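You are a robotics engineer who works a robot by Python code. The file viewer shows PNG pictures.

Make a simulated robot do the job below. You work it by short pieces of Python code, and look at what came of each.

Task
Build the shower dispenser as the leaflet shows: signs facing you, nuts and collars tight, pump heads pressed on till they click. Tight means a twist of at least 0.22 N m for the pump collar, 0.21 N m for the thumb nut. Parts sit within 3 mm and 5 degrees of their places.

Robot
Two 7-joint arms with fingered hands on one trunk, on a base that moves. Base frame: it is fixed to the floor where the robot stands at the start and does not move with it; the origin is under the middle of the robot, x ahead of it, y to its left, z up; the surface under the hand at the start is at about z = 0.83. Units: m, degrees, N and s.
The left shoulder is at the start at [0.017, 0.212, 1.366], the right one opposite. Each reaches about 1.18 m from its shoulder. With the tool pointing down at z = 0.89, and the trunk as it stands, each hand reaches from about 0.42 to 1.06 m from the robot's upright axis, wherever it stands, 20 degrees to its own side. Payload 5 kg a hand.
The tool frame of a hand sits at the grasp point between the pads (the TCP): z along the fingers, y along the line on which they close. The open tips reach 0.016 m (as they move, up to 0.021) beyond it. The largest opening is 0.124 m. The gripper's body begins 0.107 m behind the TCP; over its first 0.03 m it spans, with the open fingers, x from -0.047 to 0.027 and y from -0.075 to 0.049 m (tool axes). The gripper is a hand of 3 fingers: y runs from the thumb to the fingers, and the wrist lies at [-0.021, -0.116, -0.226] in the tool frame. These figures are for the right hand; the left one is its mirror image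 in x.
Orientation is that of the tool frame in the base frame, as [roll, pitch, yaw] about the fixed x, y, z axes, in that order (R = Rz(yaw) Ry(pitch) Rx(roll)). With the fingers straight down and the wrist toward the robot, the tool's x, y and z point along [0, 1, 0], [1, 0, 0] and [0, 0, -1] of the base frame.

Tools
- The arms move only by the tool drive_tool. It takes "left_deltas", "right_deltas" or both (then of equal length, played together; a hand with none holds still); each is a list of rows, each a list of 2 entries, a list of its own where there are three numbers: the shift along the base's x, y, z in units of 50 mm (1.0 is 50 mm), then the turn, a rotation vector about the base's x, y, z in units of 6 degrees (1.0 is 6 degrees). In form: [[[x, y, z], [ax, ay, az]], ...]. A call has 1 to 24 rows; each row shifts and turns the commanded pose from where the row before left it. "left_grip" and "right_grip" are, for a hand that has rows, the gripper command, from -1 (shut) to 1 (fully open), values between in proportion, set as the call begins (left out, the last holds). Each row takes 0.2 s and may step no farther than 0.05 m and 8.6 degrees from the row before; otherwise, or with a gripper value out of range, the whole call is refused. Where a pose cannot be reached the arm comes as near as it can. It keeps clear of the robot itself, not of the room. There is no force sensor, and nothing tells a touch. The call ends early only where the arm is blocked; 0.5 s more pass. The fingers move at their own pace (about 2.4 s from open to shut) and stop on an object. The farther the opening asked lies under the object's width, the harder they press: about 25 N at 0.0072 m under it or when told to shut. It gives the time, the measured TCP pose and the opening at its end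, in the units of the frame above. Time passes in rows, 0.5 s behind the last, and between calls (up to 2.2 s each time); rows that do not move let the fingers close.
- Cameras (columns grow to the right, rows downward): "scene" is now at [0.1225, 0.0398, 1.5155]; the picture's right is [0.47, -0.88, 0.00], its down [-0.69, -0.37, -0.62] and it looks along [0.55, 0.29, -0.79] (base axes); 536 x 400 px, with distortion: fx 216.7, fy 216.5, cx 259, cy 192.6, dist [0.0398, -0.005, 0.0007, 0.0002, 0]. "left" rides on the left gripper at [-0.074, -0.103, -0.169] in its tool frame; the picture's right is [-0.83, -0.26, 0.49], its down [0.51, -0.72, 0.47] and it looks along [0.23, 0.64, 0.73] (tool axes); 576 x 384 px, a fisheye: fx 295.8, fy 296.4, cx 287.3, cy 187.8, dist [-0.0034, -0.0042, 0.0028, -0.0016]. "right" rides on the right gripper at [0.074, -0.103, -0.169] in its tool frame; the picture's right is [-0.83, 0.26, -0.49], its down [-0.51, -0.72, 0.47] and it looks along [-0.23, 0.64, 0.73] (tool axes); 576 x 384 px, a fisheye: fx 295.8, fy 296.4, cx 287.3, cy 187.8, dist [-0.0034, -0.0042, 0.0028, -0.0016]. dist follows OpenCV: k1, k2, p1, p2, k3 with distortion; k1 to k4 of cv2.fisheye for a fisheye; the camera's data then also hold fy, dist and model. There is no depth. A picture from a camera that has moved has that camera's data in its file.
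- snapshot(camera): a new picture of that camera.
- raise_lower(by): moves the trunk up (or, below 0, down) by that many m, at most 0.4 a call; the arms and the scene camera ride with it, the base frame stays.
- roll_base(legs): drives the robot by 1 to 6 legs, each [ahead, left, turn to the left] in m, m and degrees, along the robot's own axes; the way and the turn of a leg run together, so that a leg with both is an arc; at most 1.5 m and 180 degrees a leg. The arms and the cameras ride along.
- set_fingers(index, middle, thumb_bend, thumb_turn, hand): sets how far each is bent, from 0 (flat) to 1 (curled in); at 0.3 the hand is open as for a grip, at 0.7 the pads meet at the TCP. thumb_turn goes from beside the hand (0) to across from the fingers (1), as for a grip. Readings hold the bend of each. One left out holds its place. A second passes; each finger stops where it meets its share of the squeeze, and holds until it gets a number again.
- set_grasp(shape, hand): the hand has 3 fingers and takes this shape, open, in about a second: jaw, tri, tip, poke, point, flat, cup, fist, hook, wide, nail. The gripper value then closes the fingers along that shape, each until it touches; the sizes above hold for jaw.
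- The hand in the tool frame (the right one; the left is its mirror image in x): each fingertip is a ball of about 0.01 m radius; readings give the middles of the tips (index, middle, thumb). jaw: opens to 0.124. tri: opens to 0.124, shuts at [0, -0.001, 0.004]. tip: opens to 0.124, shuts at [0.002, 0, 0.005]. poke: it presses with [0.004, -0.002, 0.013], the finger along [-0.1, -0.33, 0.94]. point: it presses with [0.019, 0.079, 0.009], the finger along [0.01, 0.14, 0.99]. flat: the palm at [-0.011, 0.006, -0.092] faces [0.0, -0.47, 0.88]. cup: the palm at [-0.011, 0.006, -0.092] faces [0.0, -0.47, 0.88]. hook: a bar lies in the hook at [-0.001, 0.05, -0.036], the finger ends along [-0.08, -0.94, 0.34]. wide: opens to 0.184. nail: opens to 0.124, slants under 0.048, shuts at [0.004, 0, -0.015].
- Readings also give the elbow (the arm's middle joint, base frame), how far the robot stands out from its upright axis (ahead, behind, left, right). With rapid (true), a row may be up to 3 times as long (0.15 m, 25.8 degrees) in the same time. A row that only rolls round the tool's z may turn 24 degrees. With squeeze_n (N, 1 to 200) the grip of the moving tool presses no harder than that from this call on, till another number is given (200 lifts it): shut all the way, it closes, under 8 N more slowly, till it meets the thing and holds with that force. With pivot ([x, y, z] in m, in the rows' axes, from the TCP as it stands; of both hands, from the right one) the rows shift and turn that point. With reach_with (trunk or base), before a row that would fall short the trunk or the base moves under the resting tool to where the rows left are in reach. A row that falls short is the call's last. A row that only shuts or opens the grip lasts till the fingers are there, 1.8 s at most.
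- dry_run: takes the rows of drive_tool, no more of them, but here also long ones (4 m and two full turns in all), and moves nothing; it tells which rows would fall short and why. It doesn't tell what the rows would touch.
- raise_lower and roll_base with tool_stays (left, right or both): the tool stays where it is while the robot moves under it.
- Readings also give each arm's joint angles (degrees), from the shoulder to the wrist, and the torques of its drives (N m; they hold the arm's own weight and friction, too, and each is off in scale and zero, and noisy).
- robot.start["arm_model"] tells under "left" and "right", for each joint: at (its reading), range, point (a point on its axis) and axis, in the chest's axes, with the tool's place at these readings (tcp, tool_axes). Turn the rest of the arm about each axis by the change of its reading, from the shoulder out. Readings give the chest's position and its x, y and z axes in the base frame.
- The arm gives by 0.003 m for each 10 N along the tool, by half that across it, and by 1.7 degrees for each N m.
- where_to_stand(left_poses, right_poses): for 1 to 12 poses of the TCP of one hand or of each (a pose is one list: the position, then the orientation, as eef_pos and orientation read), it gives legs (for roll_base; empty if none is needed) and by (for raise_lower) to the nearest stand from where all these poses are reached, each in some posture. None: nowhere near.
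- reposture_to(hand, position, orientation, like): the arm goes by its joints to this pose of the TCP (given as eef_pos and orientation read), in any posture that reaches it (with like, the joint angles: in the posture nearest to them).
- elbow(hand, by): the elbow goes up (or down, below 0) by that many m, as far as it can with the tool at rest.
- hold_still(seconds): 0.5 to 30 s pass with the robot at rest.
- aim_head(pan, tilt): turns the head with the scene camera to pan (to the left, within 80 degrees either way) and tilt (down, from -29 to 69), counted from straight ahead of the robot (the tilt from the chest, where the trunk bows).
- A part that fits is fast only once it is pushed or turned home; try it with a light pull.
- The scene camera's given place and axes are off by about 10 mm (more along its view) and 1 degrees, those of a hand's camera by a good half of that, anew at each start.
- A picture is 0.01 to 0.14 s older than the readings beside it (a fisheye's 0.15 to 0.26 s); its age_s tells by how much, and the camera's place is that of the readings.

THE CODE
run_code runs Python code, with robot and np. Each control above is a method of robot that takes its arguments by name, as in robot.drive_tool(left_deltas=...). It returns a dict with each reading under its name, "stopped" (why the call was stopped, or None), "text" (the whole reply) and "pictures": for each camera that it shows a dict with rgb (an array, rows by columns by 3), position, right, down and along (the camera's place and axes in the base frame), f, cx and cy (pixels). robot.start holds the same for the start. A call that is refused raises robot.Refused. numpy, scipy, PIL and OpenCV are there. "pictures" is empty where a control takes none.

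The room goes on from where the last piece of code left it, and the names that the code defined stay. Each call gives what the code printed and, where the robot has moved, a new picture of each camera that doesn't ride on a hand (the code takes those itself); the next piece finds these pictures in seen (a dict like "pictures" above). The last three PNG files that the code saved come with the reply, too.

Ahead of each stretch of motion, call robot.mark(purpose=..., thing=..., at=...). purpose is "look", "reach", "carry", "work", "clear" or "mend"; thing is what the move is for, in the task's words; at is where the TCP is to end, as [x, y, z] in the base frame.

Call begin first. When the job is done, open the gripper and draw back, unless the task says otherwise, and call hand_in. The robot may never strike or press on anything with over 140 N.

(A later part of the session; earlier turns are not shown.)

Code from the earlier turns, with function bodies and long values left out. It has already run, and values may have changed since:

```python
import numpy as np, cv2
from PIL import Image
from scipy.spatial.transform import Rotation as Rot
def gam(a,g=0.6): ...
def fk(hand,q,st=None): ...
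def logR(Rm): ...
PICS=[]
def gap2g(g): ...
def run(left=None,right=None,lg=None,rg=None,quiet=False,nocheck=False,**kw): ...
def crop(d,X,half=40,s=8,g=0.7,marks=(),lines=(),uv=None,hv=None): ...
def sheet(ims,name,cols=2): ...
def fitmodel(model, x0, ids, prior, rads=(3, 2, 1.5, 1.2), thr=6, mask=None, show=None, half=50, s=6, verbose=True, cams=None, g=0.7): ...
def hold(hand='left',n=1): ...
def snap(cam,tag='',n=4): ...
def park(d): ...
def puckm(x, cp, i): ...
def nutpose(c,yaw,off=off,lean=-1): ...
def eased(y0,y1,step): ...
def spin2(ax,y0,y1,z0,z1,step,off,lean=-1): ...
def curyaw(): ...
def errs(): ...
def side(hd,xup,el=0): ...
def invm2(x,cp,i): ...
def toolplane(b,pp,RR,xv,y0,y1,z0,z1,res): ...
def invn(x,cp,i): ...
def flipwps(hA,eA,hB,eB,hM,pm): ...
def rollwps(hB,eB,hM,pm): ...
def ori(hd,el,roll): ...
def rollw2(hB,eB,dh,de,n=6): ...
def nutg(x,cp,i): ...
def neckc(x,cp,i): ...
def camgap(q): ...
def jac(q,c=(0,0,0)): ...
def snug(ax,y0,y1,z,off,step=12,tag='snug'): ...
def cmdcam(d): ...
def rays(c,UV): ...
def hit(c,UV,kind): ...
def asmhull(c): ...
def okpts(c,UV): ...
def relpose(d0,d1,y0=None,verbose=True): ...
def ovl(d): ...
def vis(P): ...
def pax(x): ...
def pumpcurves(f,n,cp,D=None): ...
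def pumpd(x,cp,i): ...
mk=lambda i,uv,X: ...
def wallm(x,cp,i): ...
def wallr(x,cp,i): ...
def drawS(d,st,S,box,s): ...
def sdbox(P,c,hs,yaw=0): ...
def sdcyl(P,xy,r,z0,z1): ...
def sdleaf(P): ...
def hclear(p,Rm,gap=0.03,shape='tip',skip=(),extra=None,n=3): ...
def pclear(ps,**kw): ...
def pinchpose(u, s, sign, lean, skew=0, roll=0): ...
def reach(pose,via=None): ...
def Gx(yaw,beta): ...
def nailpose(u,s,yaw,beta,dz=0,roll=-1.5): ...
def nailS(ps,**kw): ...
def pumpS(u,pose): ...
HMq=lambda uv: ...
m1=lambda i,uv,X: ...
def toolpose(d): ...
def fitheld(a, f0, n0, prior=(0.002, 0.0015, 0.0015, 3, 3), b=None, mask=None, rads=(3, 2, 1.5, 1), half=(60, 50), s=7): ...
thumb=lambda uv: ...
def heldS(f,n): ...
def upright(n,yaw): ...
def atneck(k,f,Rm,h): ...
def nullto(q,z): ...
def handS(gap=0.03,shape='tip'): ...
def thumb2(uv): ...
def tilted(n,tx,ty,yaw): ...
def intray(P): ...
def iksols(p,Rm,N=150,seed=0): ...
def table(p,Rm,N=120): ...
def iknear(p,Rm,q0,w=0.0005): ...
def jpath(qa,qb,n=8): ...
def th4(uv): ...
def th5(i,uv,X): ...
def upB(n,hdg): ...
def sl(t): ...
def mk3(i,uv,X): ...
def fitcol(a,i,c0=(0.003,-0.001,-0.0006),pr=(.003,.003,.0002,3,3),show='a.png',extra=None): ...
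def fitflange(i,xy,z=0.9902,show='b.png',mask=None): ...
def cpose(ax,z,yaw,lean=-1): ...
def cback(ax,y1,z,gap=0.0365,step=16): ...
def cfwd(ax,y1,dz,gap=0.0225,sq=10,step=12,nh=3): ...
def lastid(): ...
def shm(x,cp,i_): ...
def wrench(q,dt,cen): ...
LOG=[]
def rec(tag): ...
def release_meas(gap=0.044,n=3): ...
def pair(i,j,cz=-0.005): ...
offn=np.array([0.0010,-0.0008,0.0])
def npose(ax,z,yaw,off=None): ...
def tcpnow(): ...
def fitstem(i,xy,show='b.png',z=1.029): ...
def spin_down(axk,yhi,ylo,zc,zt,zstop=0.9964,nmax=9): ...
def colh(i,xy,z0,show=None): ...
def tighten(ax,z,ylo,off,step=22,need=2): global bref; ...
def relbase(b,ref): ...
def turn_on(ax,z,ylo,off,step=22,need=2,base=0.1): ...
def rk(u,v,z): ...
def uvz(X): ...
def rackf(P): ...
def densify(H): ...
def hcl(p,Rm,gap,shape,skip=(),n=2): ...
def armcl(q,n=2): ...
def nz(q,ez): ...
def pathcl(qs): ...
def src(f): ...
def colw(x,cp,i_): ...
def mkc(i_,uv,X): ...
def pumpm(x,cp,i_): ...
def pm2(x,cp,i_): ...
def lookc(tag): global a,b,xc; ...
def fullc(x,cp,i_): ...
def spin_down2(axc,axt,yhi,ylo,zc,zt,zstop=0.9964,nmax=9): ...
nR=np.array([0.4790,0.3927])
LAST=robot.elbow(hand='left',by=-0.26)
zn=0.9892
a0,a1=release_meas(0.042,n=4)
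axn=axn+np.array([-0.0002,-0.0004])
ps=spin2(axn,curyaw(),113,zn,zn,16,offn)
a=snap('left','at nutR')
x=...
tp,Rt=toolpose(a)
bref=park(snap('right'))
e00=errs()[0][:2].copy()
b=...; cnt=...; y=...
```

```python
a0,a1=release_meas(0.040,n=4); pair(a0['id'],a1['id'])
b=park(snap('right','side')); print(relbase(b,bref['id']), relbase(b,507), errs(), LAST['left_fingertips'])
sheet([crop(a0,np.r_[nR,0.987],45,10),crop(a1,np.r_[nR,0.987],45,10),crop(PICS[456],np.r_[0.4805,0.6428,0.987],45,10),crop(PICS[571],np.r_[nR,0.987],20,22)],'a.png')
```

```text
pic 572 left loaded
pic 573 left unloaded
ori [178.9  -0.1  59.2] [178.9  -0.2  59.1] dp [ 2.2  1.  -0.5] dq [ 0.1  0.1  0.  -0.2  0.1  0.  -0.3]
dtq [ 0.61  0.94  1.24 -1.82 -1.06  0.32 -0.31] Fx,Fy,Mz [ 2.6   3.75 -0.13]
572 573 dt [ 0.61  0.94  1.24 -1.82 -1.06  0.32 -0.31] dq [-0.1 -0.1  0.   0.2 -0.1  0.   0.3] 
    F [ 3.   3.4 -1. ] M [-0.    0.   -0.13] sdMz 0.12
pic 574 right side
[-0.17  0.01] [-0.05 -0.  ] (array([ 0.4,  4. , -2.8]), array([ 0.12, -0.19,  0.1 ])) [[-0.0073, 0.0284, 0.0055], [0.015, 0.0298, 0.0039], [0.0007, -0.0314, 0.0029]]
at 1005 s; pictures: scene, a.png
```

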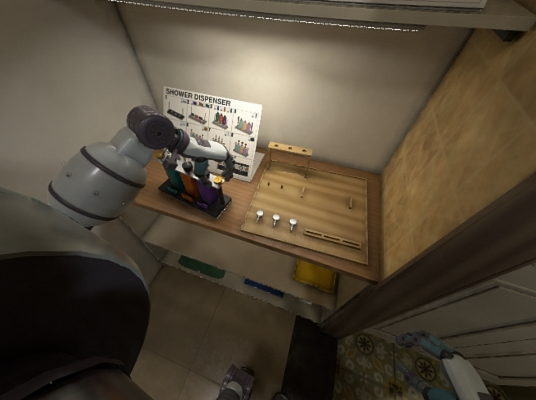

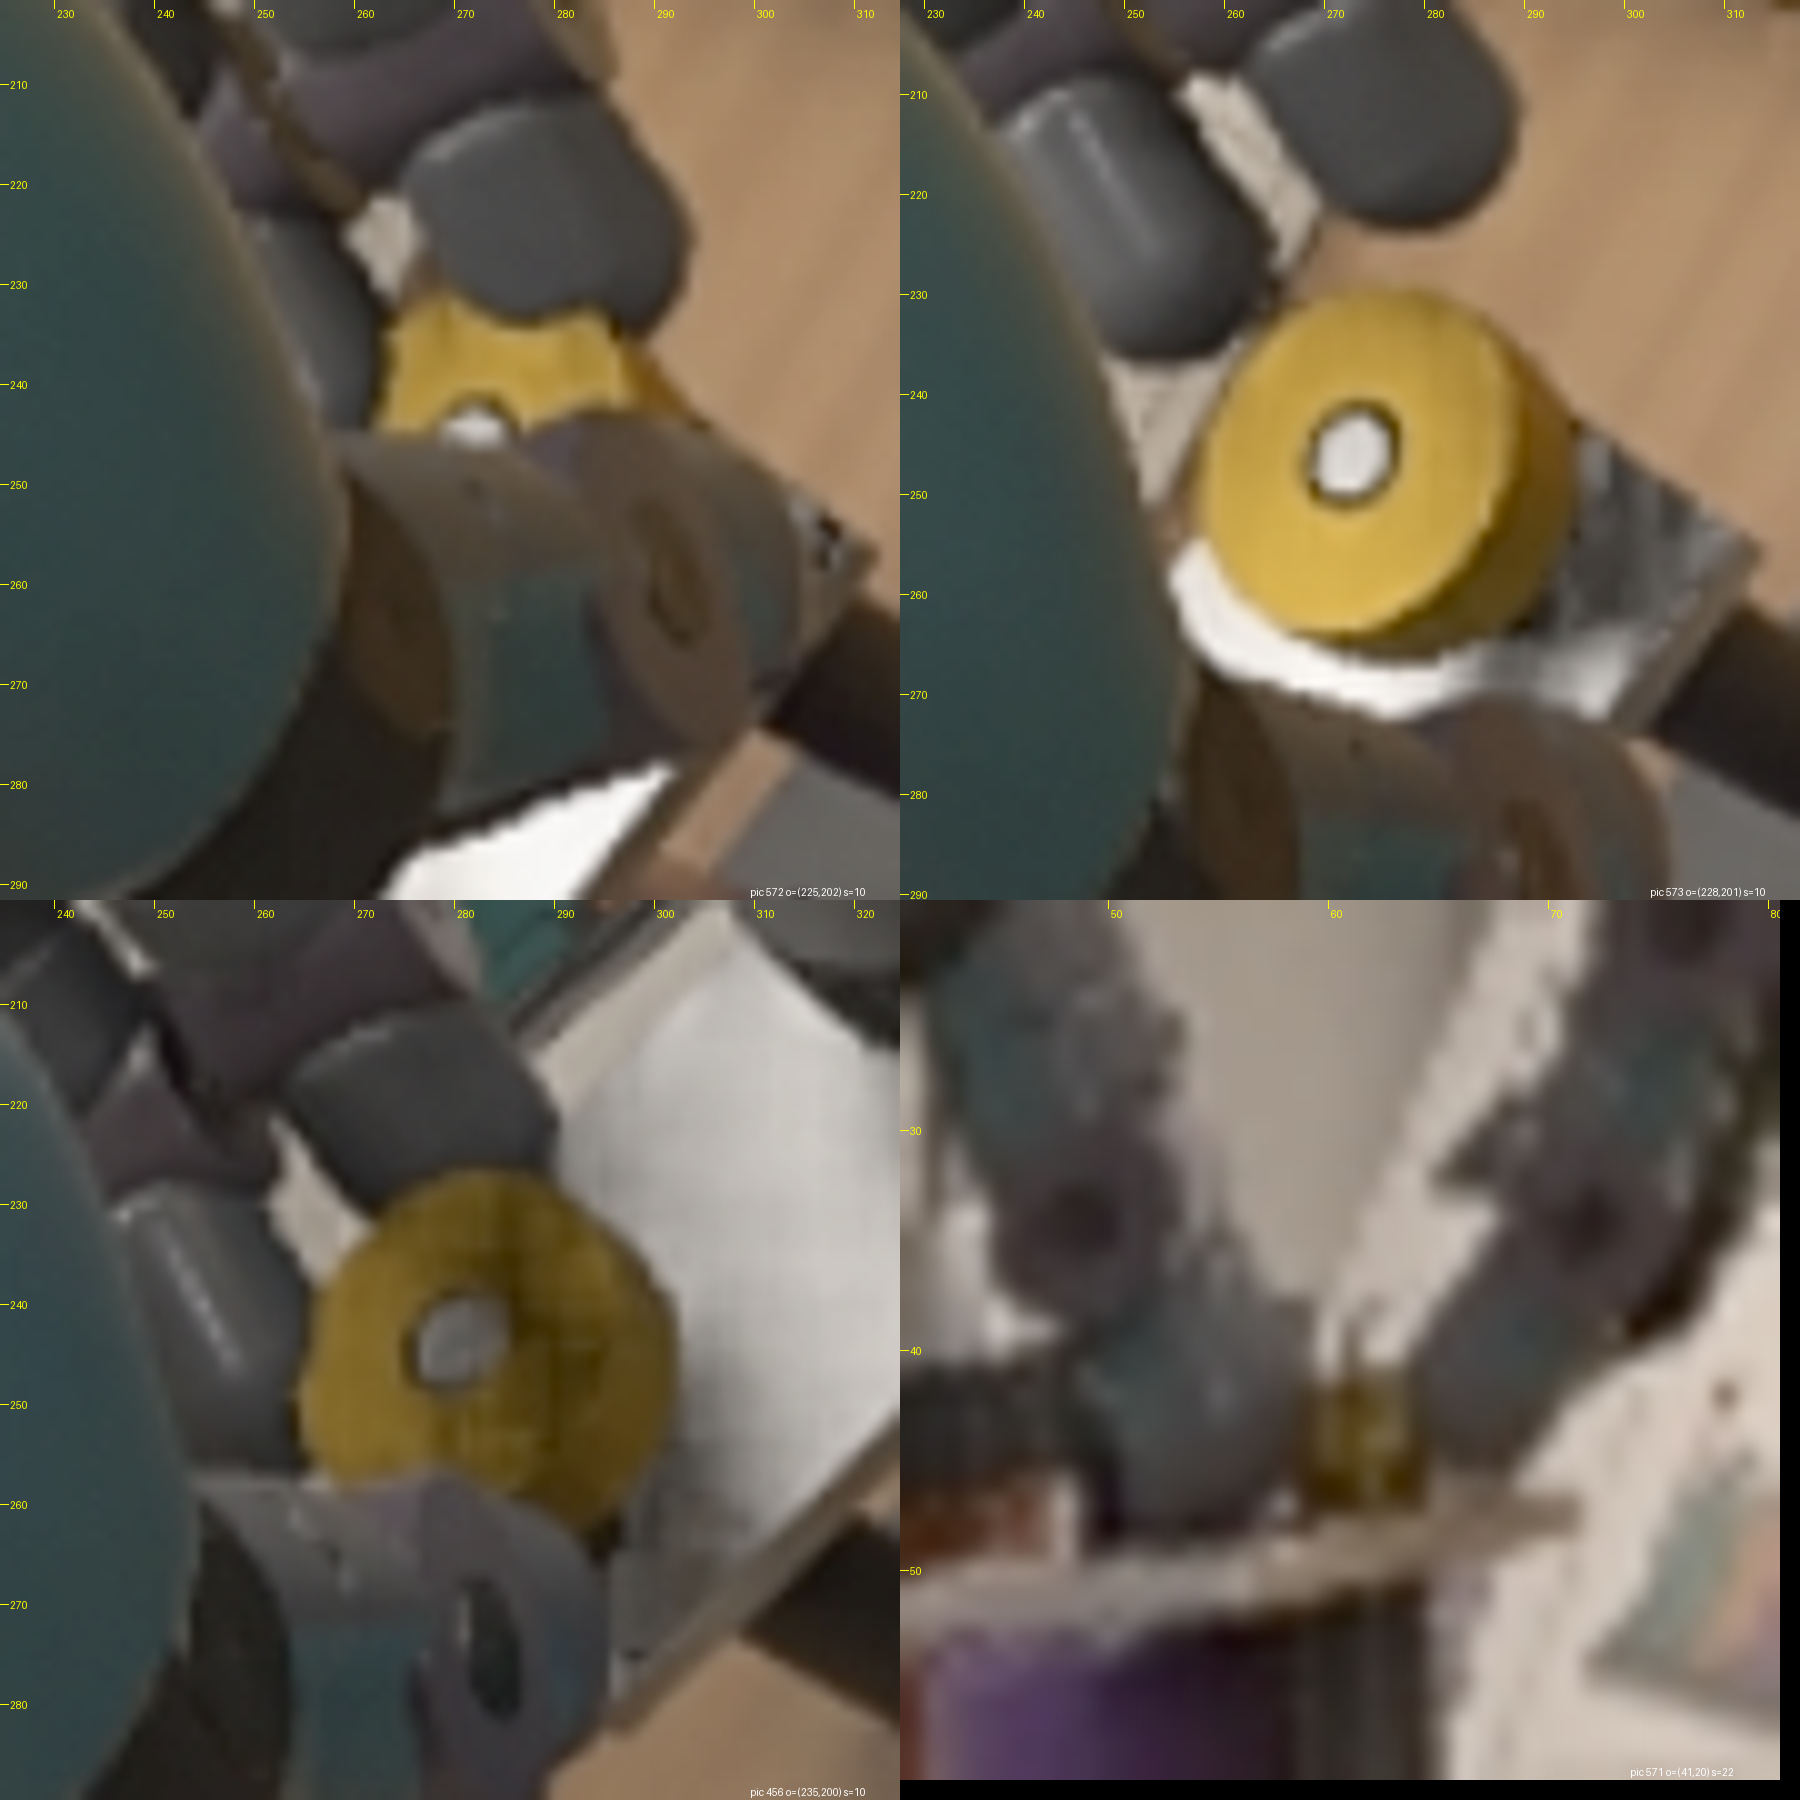

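```python
def circ3(t):
    t=np.array(t)[:,:2]*1000; A=2*(t[1:]-t[0]); b_=(t[1:]**2).sum(1)-(t[0]**2).sum(); c=np.linalg.solve(A,b_); return np.r_[c,np.linalg.norm(t[0]-c)].round(1)
for i,d in (PICS.items() if isinstance(PICS,dict) else enumerate(PICS)):
    s=d['st']
    if 'left_eef_pos' not in s or 'cmd' not in d: continue
    p=np.array(s['left_eef_pos'])
    for nm,c in (('R',nR),('L',(0.4805,0.6428))):
        if np.hypot(*(p[:2]-c))<0.012 and p[2]<1.01 and p[2]>0.975 and s['left_shape']=='jaw' and i<556:
            Rm=Rot.from_euler('xyz',s['left_orientation'],degrees=True).as_matrix(); e=logR(Rm@d['cmd']['left'][1].T)
            print(i,nm,d.get('tag'),'t%.0f'%s['clock'],'z',p[2],'yaw',s['left_orientation'][2],'lag %.1f'%e[2],'dp',((p-d['cmd']['left'][0])*1000).round(1),'gap',s['left_finger_gap'],'th',s['left_fingertips'][2][0],circ3(s['left_fingertips']),s['left_joint torques'][6])
```

```text
7.8 lag -0.2 dp [ 0.6 -1.1  2.5] gap 0.0262 th 0.0 [ 3.4  0.4 26. ] 0.18
223 R nut1 open t308 z 0.9897 yaw 107.8 lag -0.2 dp [ 0.6 -1.1  2.5] gap 0.0262 th 0.0 [ 3.4  0.4 26. ] 0.18
224 R after t312 z 0.9898 yaw -1.5 lag 0.5 dp [ 2.  -0.6  3. ] gap 0.0172 th 0.0013 [ 2.1  0.8 21.9] 0.19
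225 R nut seated t312 z 0.9898 yaw -1.5 lag 0.5 dp [ 2.  -0.6  3. ] gap 0.0172 th 0.0013 [ 2.1  0.8 21.9] 0.19
226 R nut seated t312 z 0.9898 yaw -1.5 lag 0.5 dp [ 2.  -0.6  3. ] gap 0.0172 th 0.0013 [ 2.1  0.8 21.9] 0.19
227 R firm t313 z 0.9894 yaw -6.8 lag 0.2 dp [ 1.9 -0.4  2.6] gap 0.0172 th 0.0002 [ 2.8  0.9 20.2] 0.21
228 R firm t314 z 0.9888 yaw -11.6 lag 0.4 dp [0.1 0.9 2. ] gap 0.0171 th -0.0007 [ 4.3  1.1 20.6] 0.17
229 R firm t314 z 0.9886 yaw -16.6 lag 0.4 dp [0.1 0.4 1.8] gap 0.017 th -0.0007 [ 4.3  1.1 20.6] 0.19
230 R firm t316 z 0.9895 yaw -21.7 lag 0.3 dp [ 2.5 -0.3  2.7] gap 0.0156 th -0.0012 [ 4.4 -0.3 21.2] 0.08
231 R nut1 open t320 z 0.9894 yaw 99.9 lag -0.1 dp [ 0.7 -0.5  2.6] gap 0.0294 th -0.0018 [ 4.9  0.6 27.3] 0.21
232 R firm t323 z 0.9884 yaw 92.1 lag 0.1 dp [ 0.1 -1.1  1.6] gap 0.0166 th -0.003 [ 5.6 -1.4 21.5] -0.03
233 R firm t324 z 0.9883 yaw 84.6 lag 0.6 dp [ 0.4 -1.   1.5] gap 0.017 th -0.0042 [ 4.9 -1.2 20.9] -0.03
234 R firm t324 z 0.9889 yaw 76.4 lag 0.4 dp [-0.  -2.   2.1] gap 0.0173 th -0.0042 [ 5.7 -1.3 21.2] -0.24
235 R firm t325 z 0.989 yaw 68.5 lag 0.5 dp [-0.2  0.3  2.2] gap 0.0163 th -0.0007 [ 5.7 -0.2 20.5] -0.2
236 R firm t326 z 0.9906 yaw 60.7 lag 0.7 dp [-0.3 -3.   3.8] gap 0.0163 th -0.0007 [ 6.5 -0.6 20.5] -0.38
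237 R firm t327 z 0.9897 yaw 50.3 lag 0.3 dp [-3.2 -3.7  2.9] gap 0.0159 th -0.0025 [ 8.8 -0.8 21.2] -0.48
238 R firm t328 z 0.9899 yaw 40.5 lag 0.5 dp [-1.  -4.1  3.1] gap 0.0159 th -0.0034 [ 8.2 -1.4 20.7] -0.52
239 R nut1 tight t328 z 0.9899 yaw 40.5 lag 0.5 dp [-1.  -4.1  3.1] gap 0.0159 th -0.0034 [ 8.2 -1.4 20.7] -0.52
289 L nut2 over rod t421 z 1.0089 yaw 149.5 lag -0.5 dp [0.9 0.2 2.4] gap 0.022 th 0.0007 [ 2.5  0.  22.2] 0.21
290 L nut2 over rod t421 z 1.0089 yaw 149.5 lag -0.5 dp [0.9 0.2 2.4] gap 0.022 th 0.0007 [ 2.5  0.  22.2] 0.21
291 L nut2 entering t423 z 0.9988 yaw 138.0 lag 0.0 dp [-0.1 -0.7  2.3] gap 0.0187 th 0.0002 [ 3.2  0.3 22.5] 0.32
292 L nut2 entering t423 z 0.9988 yaw 138.0 lag 0.0 dp [-0.1 -0.7  2.3] gap 0.0187 th 0.0002 [ 3.2  0.3 22.5] 0.32
293 L nut2 on rod t424 z 0.9915 yaw 94.6 lag -0.4 dp [ 0.8 -0.1  2.3] gap 0.0201 th 0.0002 [ 3.4  0.4 22.7] 0.25
294 L nut2 on rod t424 z 0.9915 yaw 94.6 lag -0.4 dp [ 0.8 -0.1  2.3] gap 0.0201 th 0.0002 [ 3.4  0.4 22.7] 0.25
295 L nut2 stroke1 end t426 z 0.9901 yaw 2.9 lag -0.1 dp [ 0.  -0.   1.8] gap 0.02 th -0.0003 [ 3.  -0.7 23. ] 0.18
296 L nut2 open 1 t430 z 0.9906 yaw 164.9 lag -0.1 dp [ 0.2 -1.4  2.1] gap 0.0297 th -0.0007 [ 4.5  0.8 26.6] 0.15
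297 L nut2 open 1 t430 z 0.9906 yaw 164.9 lag -0.1 dp [ 0.2 -1.4  2.1] gap 0.0297 th -0.0007 [ 4.5  0.8 26.6] 0.15
298 L nut2 c0 open t438 z 0.9904 yaw 168.0 lag -0.0 dp [ 0.1 -1.6  1.9] gap 0.0295 th 0.0019 [ 3.6  1.1 26.1] 0.19
299 L nut2 c0 open t438 z 0.9904 yaw 168.0 lag -0.0 dp [ 0.1 -1.6  1.9] gap 0.0295 th 0.0019 [ 3.6  1.1 26.1] 0.19
300 L nut2 c1 open t446 z 0.9894 yaw 167.9 lag -0.1 dp [ 1.4 -1.3  0.9] gap 0.0268 th -0.0004 [ 3.6  0.4 25.8] 0.21
301 L nut2 c1 open t446 z 0.9894 yaw 167.9 lag -0.1 dp [ 1.4 -1.3  0.9] gap 0.0268 th -0.0004 [ 3.6  0.4 25.8] 0.21
302 L nut2 c2 open t453 z 0.9906 yaw 167.8 lag -0.2 dp [0.2 0.2 2.1] gap 0.0285 th -0.0011 [ 5.6  0.5 26.7] 0.19
303 L nut2 c2 open t453 z 0.9906 yaw 167.8 lag -0.2 dp [0.2 0.2 2.1] gap 0.0285 th -0.0011 [ 5.6  0.5 26.7] 0.19
304 L nut2 c3 open t462 z 0.9892 yaw 167.9 lag -0.1 dp [-0.3 -1.8  0.7] gap 0.0298 th -0.0001 [ 2.   0.8 27.4] 0.21
305 L nut2 c3 open t462 z 0.9892 yaw 167.9 lag -0.1 dp [-0.3 -1.8  0.7] gap 0.0298 th -0.0001 [ 2.   0.8 27.4] 0.21
306 L nut2 c4 open t469 z 0.9887 yaw 167.5 lag -0.5 dp [0.7 0.1 0.2] gap 0.03 th -0.0002 [ 2.8  0.8 26.2] 0.19
307 L nut2 c4 open t469 z 0.9887 yaw 167.5 lag -0.5 dp [0.7 0.1 0.2] gap 0.03 th -0.0002 [ 2.8  0.8 26.2] 0.19
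308 L nut2 c5 open t478 z 0.9896 yaw 167.9 lag -0.1 dp [0.5 0.2 1.1] gap 0.0307 th 0.0006 [ 4.   1.2 25.8] 0.15
309 L nut2 c5 open t478 z 0.9896 yaw 167.9 lag -0.1 dp [0.5 0.2 1.1] gap 0.0307 th 0.0006 [ 4.   1.2 25.8] 0.15
310 L nut2 c6 open t486 z 0.9899 yaw 167.8 lag -0.2 dp [0.7 0.8 1.4] gap 0.0307 th -0.0001 [ 4.8  0.5 26.8] 0.21
311 L nut2 c6 open t486 z 0.9899 yaw 167.8 lag -0.2 dp [0.7 0.8 1.4] gap 0.0307 th -0.0001 [ 4.8  0.5 26.8] 0.21
312 L nut2 c7 open t493 z 0.9899 yaw 167.7 lag -0.3 dp [-0.5  0.8  1.7] gap 0.031 th -0.0007 [ 3.3  0.2 26.9] 0.2
313 L nut2 c7 open t493 z 0.9899 yaw 167.7 lag -0.3 dp [-0.5  0.8  1.7] gap 0.031 th -0.0007 [ 3.3  0.2 26.9] 0.2
314 L nut2 c8 open t502 z 0.9897 yaw 167.7 lag -0.3 dp [-0.3  0.8  1.5] gap 0.03 th -0.0005 [ 2.4  0.6 26.7] 0.16
315 L nut2 c8 open t502 z 0.9897 yaw 167.7 lag -0.3 dp [-0.3  0.8  1.5] gap 0.03 th -0.0005 [ 2.4  0.6 26.7] 0.16
316 L nut2 c9 open t511 z 0.9907 yaw 167.4 lag -0.6 dp [0.8 0.5 2.5] gap 0.0283 th -0.0003 [ 2.8  0.3 26.4] 0.17
317 L nut2 c9 open t511 z 0.9907 yaw 167.4 lag -0.6 dp [0.8 0.5 2.5] gap 0.0283 th -0.0003 [ 2.8  0.3 26.4] 0.17
318 L nut2 seated t520 z 0.9902 yaw 114.6 lag -0.4 dp [0.1 1.2 3. ] gap 0.035 th 0.0 [ 4.7  1.  28.8] 0.23
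319 L nut2 seated t520 z 0.9902 yaw 114.6 lag -0.4 dp [0.1 1.2 3. ] gap 0.035 th 0.0 [ 4.7  1.  28.8] 0.23
320 L firm t522 z 0.9884 yaw 106.7 lag -0.3 dp [-0.5 -0.2  2.4] gap 0.0157 th -0.0024 [ 2.6  0.3 21.1] 0.1
321 L firm t524 z 0.9887 yaw 99.1 lag 0.1 dp [-0.2 -0.1  2.7] gap 0.0156 th -0.0037 [ 2.6  0.2 21.1] 0.06
322 L firm t525 z 0.9884 yaw 91.0 lag 0.0 dp [ 1.2 -0.5  2.4] gap 0.0156 th -0.0037 [ 1.5  0.1 20.6] -0.09
323 L firm t525 z 0.9881 yaw 82.9 lag -0.1 dp [ 1.1 -0.8  2.1] gap 0.0154 th -0.0019 [ 4.4 -0.5 20.7] -0.09
324 L firm t526 z 0.988 yaw 75.3 lag 0.3 dp [ 1.1 -0.8  2. ] gap 0.0154 th -0.0019 [ 4.4 -0.5 20.7] -0.2
325 L nut2 firm t526 z 0.988 yaw 75.3 lag 0.3 dp [ 1.1 -0.8  2. ] gap 0.0154 th -0.0019 [ 4.4 -0.5 20.7] -0.2
326 L firm t527 z 0.9892 yaw 66.9 lag -0.1 dp [-0.4 -2.2  2.6] gap 0.0152 th -0.0034 [ 4.2 -0.3 20.8] -0.34
327 L firm t528 z 0.9894 yaw 59.0 lag 0.0 dp [-2.7 -3.7  2.8] gap 0.015 th -0.0012 [ 8.2 -0.5 20.5] -0.54
328 L nut2 done t530 z 0.9891 yaw 58.9 lag -0.1 dp [0.8 0.4 2.5] gap 0.0333 th 0.0 [ 2.9  0.2 28.8] 0.2
329 L nut2 done t530 z 0.9891 yaw 58.9 lag -0.1 dp [0.8 0.4 2.5] gap 0.0333 th 0.0 [ 2.9  0.2 28.8] 0.2
330 L snug closed t533 z 0.987 yaw 83.9 lag -0.1 dp [-0.1 -0.5  1.4] gap 0.017 th 0.0007 [ 1.8  0.2 21. ] 0.2
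331 L snug loaded t534 z 0.9876 yaw 47.6 lag -0.4 dp [-2.  -1.4  2. ] gap 0.0168 th -0.0065 [ 4.3  0.4 20.6] -0.1
332 L snug loaded t534 z 0.9876 yaw 47.6 lag -0.4 dp [-2.  -1.4  2. ] gap 0.0168 th -0.0065 [ 4.3  0.4 20.6] -0.1
333 L snug opened t536 z 0.9879 yaw 47.5 lag -0.5 dp [-0.7  0.3  2.3] gap 0.0358 th -0.0015 [ 2.7  0.8 28.6] 0.22
334 L hand check t536 z 0.9879 yaw 47.5 lag -0.5 dp [-0.7  0.3  2.3] gap 0.0358 th -0.0015 [ 2.7  0.8 28.6] 0.22
449 L at nutL t746 z 0.9863 yaw 122.4 lag 0.4 dp [-0.1  1.1 -2.7] gap 0.0435 th 0.0006 [ 4.1  0.9 33.1] 0.2
450 L side t746 z 0.9863 yaw 122.4 lag 0.4 dp [-0.1  1.1 -2.7] gap 0.0435 th 0.0006 [ 4.1  0.9 33.1] 0.2
451 L side t748 z 0.9863 yaw 122.1 lag 0.1 dp [-0.6  1.2 -2.7] gap 0.0151 th 0.0016 [ 0.2 -1.6 21.2] 0.3
452 L side t749 z 0.9864 yaw 104.7 lag 0.7 dp [-0.8  2.3 -2.6] gap 0.0151 th -0.0036 [-2.  -1.7 21. ] 0.23
453 L side t750 z 0.9876 yaw 86.7 lag 0.7 dp [ 1.2  3.1 -1.4] gap 0.015 th -0.0036 [-2.  -1.4 21.3] 0.18
454 L firm t750 z 0.9876 yaw 86.7 lag 0.7 dp [ 1.2  3.1 -1.4] gap 0.015 th -0.0036 [-2.  -1.4 21.3] 0.18
455 L side t752 z 0.9865 yaw 69.5 lag 1.5 dp [ 2.5  5.  -2.5] gap 0.0144 th 0.0028 [-5.7 -0.4 21.8] 0.34
456 L loaded t752 z 0.9865 yaw 69.5 lag 1.5 dp [ 2.5  5.  -2.5] gap 0.0144 th 0.0028 [-5.7 -0.4 21.8] 0.34
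457 L unloaded t754 z 0.9866 yaw 68.3 lag 0.3 dp [ 0.3 -0.3 -2.4] gap 0.0423 th -0.0011 [ 3.8  0.4 31.5] 0.25
at 1005 s; pictures: none, as the robot has not moved
```

```python
offw=np.array([-0.0016,-0.0008,0])
for y in (115,110,105,100,60):
    print(y,[hclear(*npose(nR,0.9875,y,offw),gap=g_,shape='jaw',skip=('plate','bottles'),n=2) for g_ in (0.038,0.02)])
print(axn,errs())
for i in (556,564,566,573):
    x=fitmodel(puckm,np.r_[nR,0.987,0.0134,0.0105,0.0028],[i],(.002,.002,.0001,.0001,.0002,.0002),rads=(3,2,1.5,1),thr=3,mask=lambda i,uv,X:(uv[:,1]<262)&(uv[:,0]>256),verbose=False)
    tp,Rt=toolpose(PICS[i]); pc_,Rc_=PICS[i]['cmd']['left']; nt=Rt.T@(x[:3]-tp)
    print(i,x[:2].round(4),'nut in tool',nt.round(4),'nut in cmd frame',(pc_+Rc_@nt).round(4))
```

```text
115 [[(0.0043, 'colR', 16), (0.0049, 'nutR', 5)], [(-0.004, 'nutR', 5), (0.0036, 'colR', 16)]]
110 [[(0.005, 'nutR', 5), (0.0073, 'colR', 16)], [(-0.004, 'nutR', 5), (0.0054, 'colR', 16)]]
105 [[(0.005, 'nutR', 5), (0.0102, 'colR', 16)], [(-0.004, 'nutR', 5), (0.0074, 'colR', 16)]]
100 [[(0.005, 'nutR', 5), (0.0132, 'colR', 16)], [(-0.0039, 'nutR', 5), (0.0095, 'colR', 16)]]
60 [[(0.0053, 'nutR', 5), (0.0172, 'colR', 5)], [(-0.0036, 'nutR', 5), (0.0176, 'colR', 5)]]
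[0.4778 0.3884] (array([ 0.4,  4. , -2.8]), array([ 0.12, -0.19,  0.1 ]))
556 [0.4792 0.3919] nut in tool [ 0.0011 -0.0019  0.0012] nut in cmd frame [0.4779 0.389  0.9893]
564 [0.4788 0.3926] nut in tool [ 0.0006 -0.001  -0.0006] nut in cmd frame [0.4776 0.3886 0.9898]
566 [0.4781 0.3923] nut in tool [ 0.0017  0.0004 -0.0009] nut in cmd frame [0.4786 0.3895 0.9902]
573 [0.4791 0.3926] nut in tool [ 0.0014  0.0001 -0.0008] nut in cmd frame [0.4788 0.3883 0.99  ]
at 1005 s; pictures: none, as the robot has not moved
```

```python
axn=np.array([0.4782,0.3889]); offw=np.array([-0.0016,-0.0010,0]); zn=0.9897
y0=curyaw()
ps=[nutpose(np.r_[axn,zn],y0+(111-y0)*t,offn+(offw-offn)*t,-1) for t in eased(y0,111,16)]
run(left=ps+[ps[-1]],lg=gap2g(0.038))
bref=park(snap('right'))
run(left=hold('left',5),lg=-1,squeeze_n=25,quiet=True)
rec('gripped'); e00=errs()[0][:2].copy(); print(circ3(LAST['left_fingertips']))
y=111; cnt=0
while y>62:
    y1=y-15
    run(left=spin2(axn,y,y1,zn,zn,7,offw),quiet=True); b=rec('firm'); y=y1; print(circ3(LAST['left_fingertips']))
    if errs()[1][2]>0.7: cnt+=1
    if cnt>=2 or errs()[1][2]>1.05 or np.abs(relbase(b,bref['id'])).max()>0.7 or np.linalg.norm(errs()[0][:2]-e00)>4.2: break
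```

```text
left t 1006.8 pos [0.4778 0.3953 0.9885] err mm [-0.8  4.5 -1.2] ori [178.9, 0.0, 110.8] err [ 0.04 -0.09 -0.2 ] gap 0.0372 elbow [0.0051, 0.4752, 0.962]
pic 575 right 
pic 576 right side
gripped yaw 111 err [-0.9, 5.0, -1.7] [0.16, -0.15, -0.3] gap 0.018 tips [[-9.6, 19.1, 4.7], [14.4, 11.0, 4.2], [0.8, -21.3, 2.9]] tq [-0.24, 1.15, 0.31] base [ 0.01 -0.  ]
[-2.9 -0.7 20.9]
pic 577 right side
firm yaw 96 err [0.1, 5.3, -3.0] [-0.0, 0.0, 0.6] gap 0.0149 tips [[-9.6, 19.1, 4.7], [16.0, 7.7, 2.5], [-3.1, -21.1, 2.6]] tq [0.58, 1.32, 0.22] base [0.02 0.01]
[-3.  -0.5 20.6]
pic 578 right side
firm yaw 81 err [0.2, 5.9, -2.3] [0.0, 0.0, -0.2] gap 0.0099 tips [[-7.9, 17.1, 4.4], [15.4, 1.9, 2.0], [2.9, -17.2, 1.8]] tq [2.36, 1.62, 0.9] base [0.03 0.21]
[-2.5 -0.  18. ]
pic 579 right side
firm yaw 66 err [4.0, 4.8, -2.9] [0.23, -0.21, 0.5] gap 0.0 tips [[-9.2, 2.6, 2.5], [15.1, -5.8, -0.4], [1.0, 6.2, -3.6]] tq [1.28, -0.17, 0.25] base [ 0.14 -1.32]
[ 0.5 -8.7 14.9]
at 1014 s; pictures: scene
```

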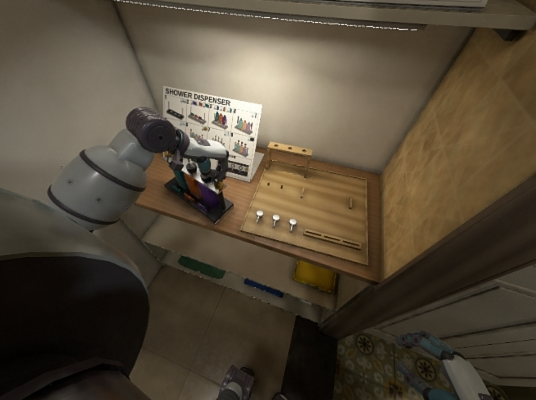

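```python
a=snap('left','after slip'); b=park(snap('right','side',n=6)); s=snap('scene','after slip',n=6)
print(LAST['text'])
Image.fromarray(gam(a['rgb'],0.7)).resize((1152,768),Image.BICUBIC).save('a.png')
sheet([crop(PICS[i],None,55,8,uv=(55,55)) for i in (575,577,578,b['id'])],'b.png')
sheet([crop(s,None,55,12,uv=(200,185))],'c.png')
```

```text
pic 580 left after slip
pic 581 right side
pic 582 scene after slip
clock: 1013.6
left_eef_pos: [0.4838, 0.3948, 0.9868]
left_orientation: [178.9, -0.3, 66.5]
left_finger_gap: 0.0
left_shape: jaw
left_bend: [0.72, 0.74, 0.77, 1.0]
left_fingertips: [[-0.0092, 0.0026, 0.0025], [0.0151, -0.0058, -0.0004], [0.001, 0.0062, -0.0036]]
left_joint angles: [-0.5, 43.5, 17.7, 128.3, 56.3, -79.5, -6.4]
left_joint torques: [9.1, 21.54, 10.74, 10.22, 1.28, -0.17, 0.25]
left_elbow: [-0.012, 0.5448, 1.0263]
right_eef_pos: [0.3184, -0.2373, 0.8505]
right_orientation: [158.2, -26.1, 109.9]
right_finger_gap: 0.0287
right_shape: jaw
right_bend: [0.61, 0.6, 0.61, 1.0]
right_fingertips: [[0.0082, 0.0245, 0.0053], [-0.0149, 0.0241, 0.0055], [0.0002, -0.026, 0.0035]]
right_joint angles: [-15.5, 82.6, -39.2, 131.7, -70.5, -26.1, 147.2]
right_joint torques: [4.91, 19.95, 5.65, 14.43, -0.84, -0.71, 0.05]
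right_elbow: [0.0032, -0.6812, 1.2789]
left joints allow a turn about the tool's z of: [200.0, -80.0]
trunk travel left (down, up): [-0.549, 0.014]
robot x, y, heading: [0.0006, -0.0015, 0.0]
stands out: [0.54, 0.26, 0.639, 0.769]
chest position: [-0.0001, 0.0004, 1.3694]
chest axes: [[0.9834, -0.0001, -0.1812], [0.0001, 1.0, -0.0001], [0.1812, 0.0001, 0.9834]]
head pan, tilt: [28.1, 51.8]
at 1014 s; pictures: a.png, b.png, c.png
```

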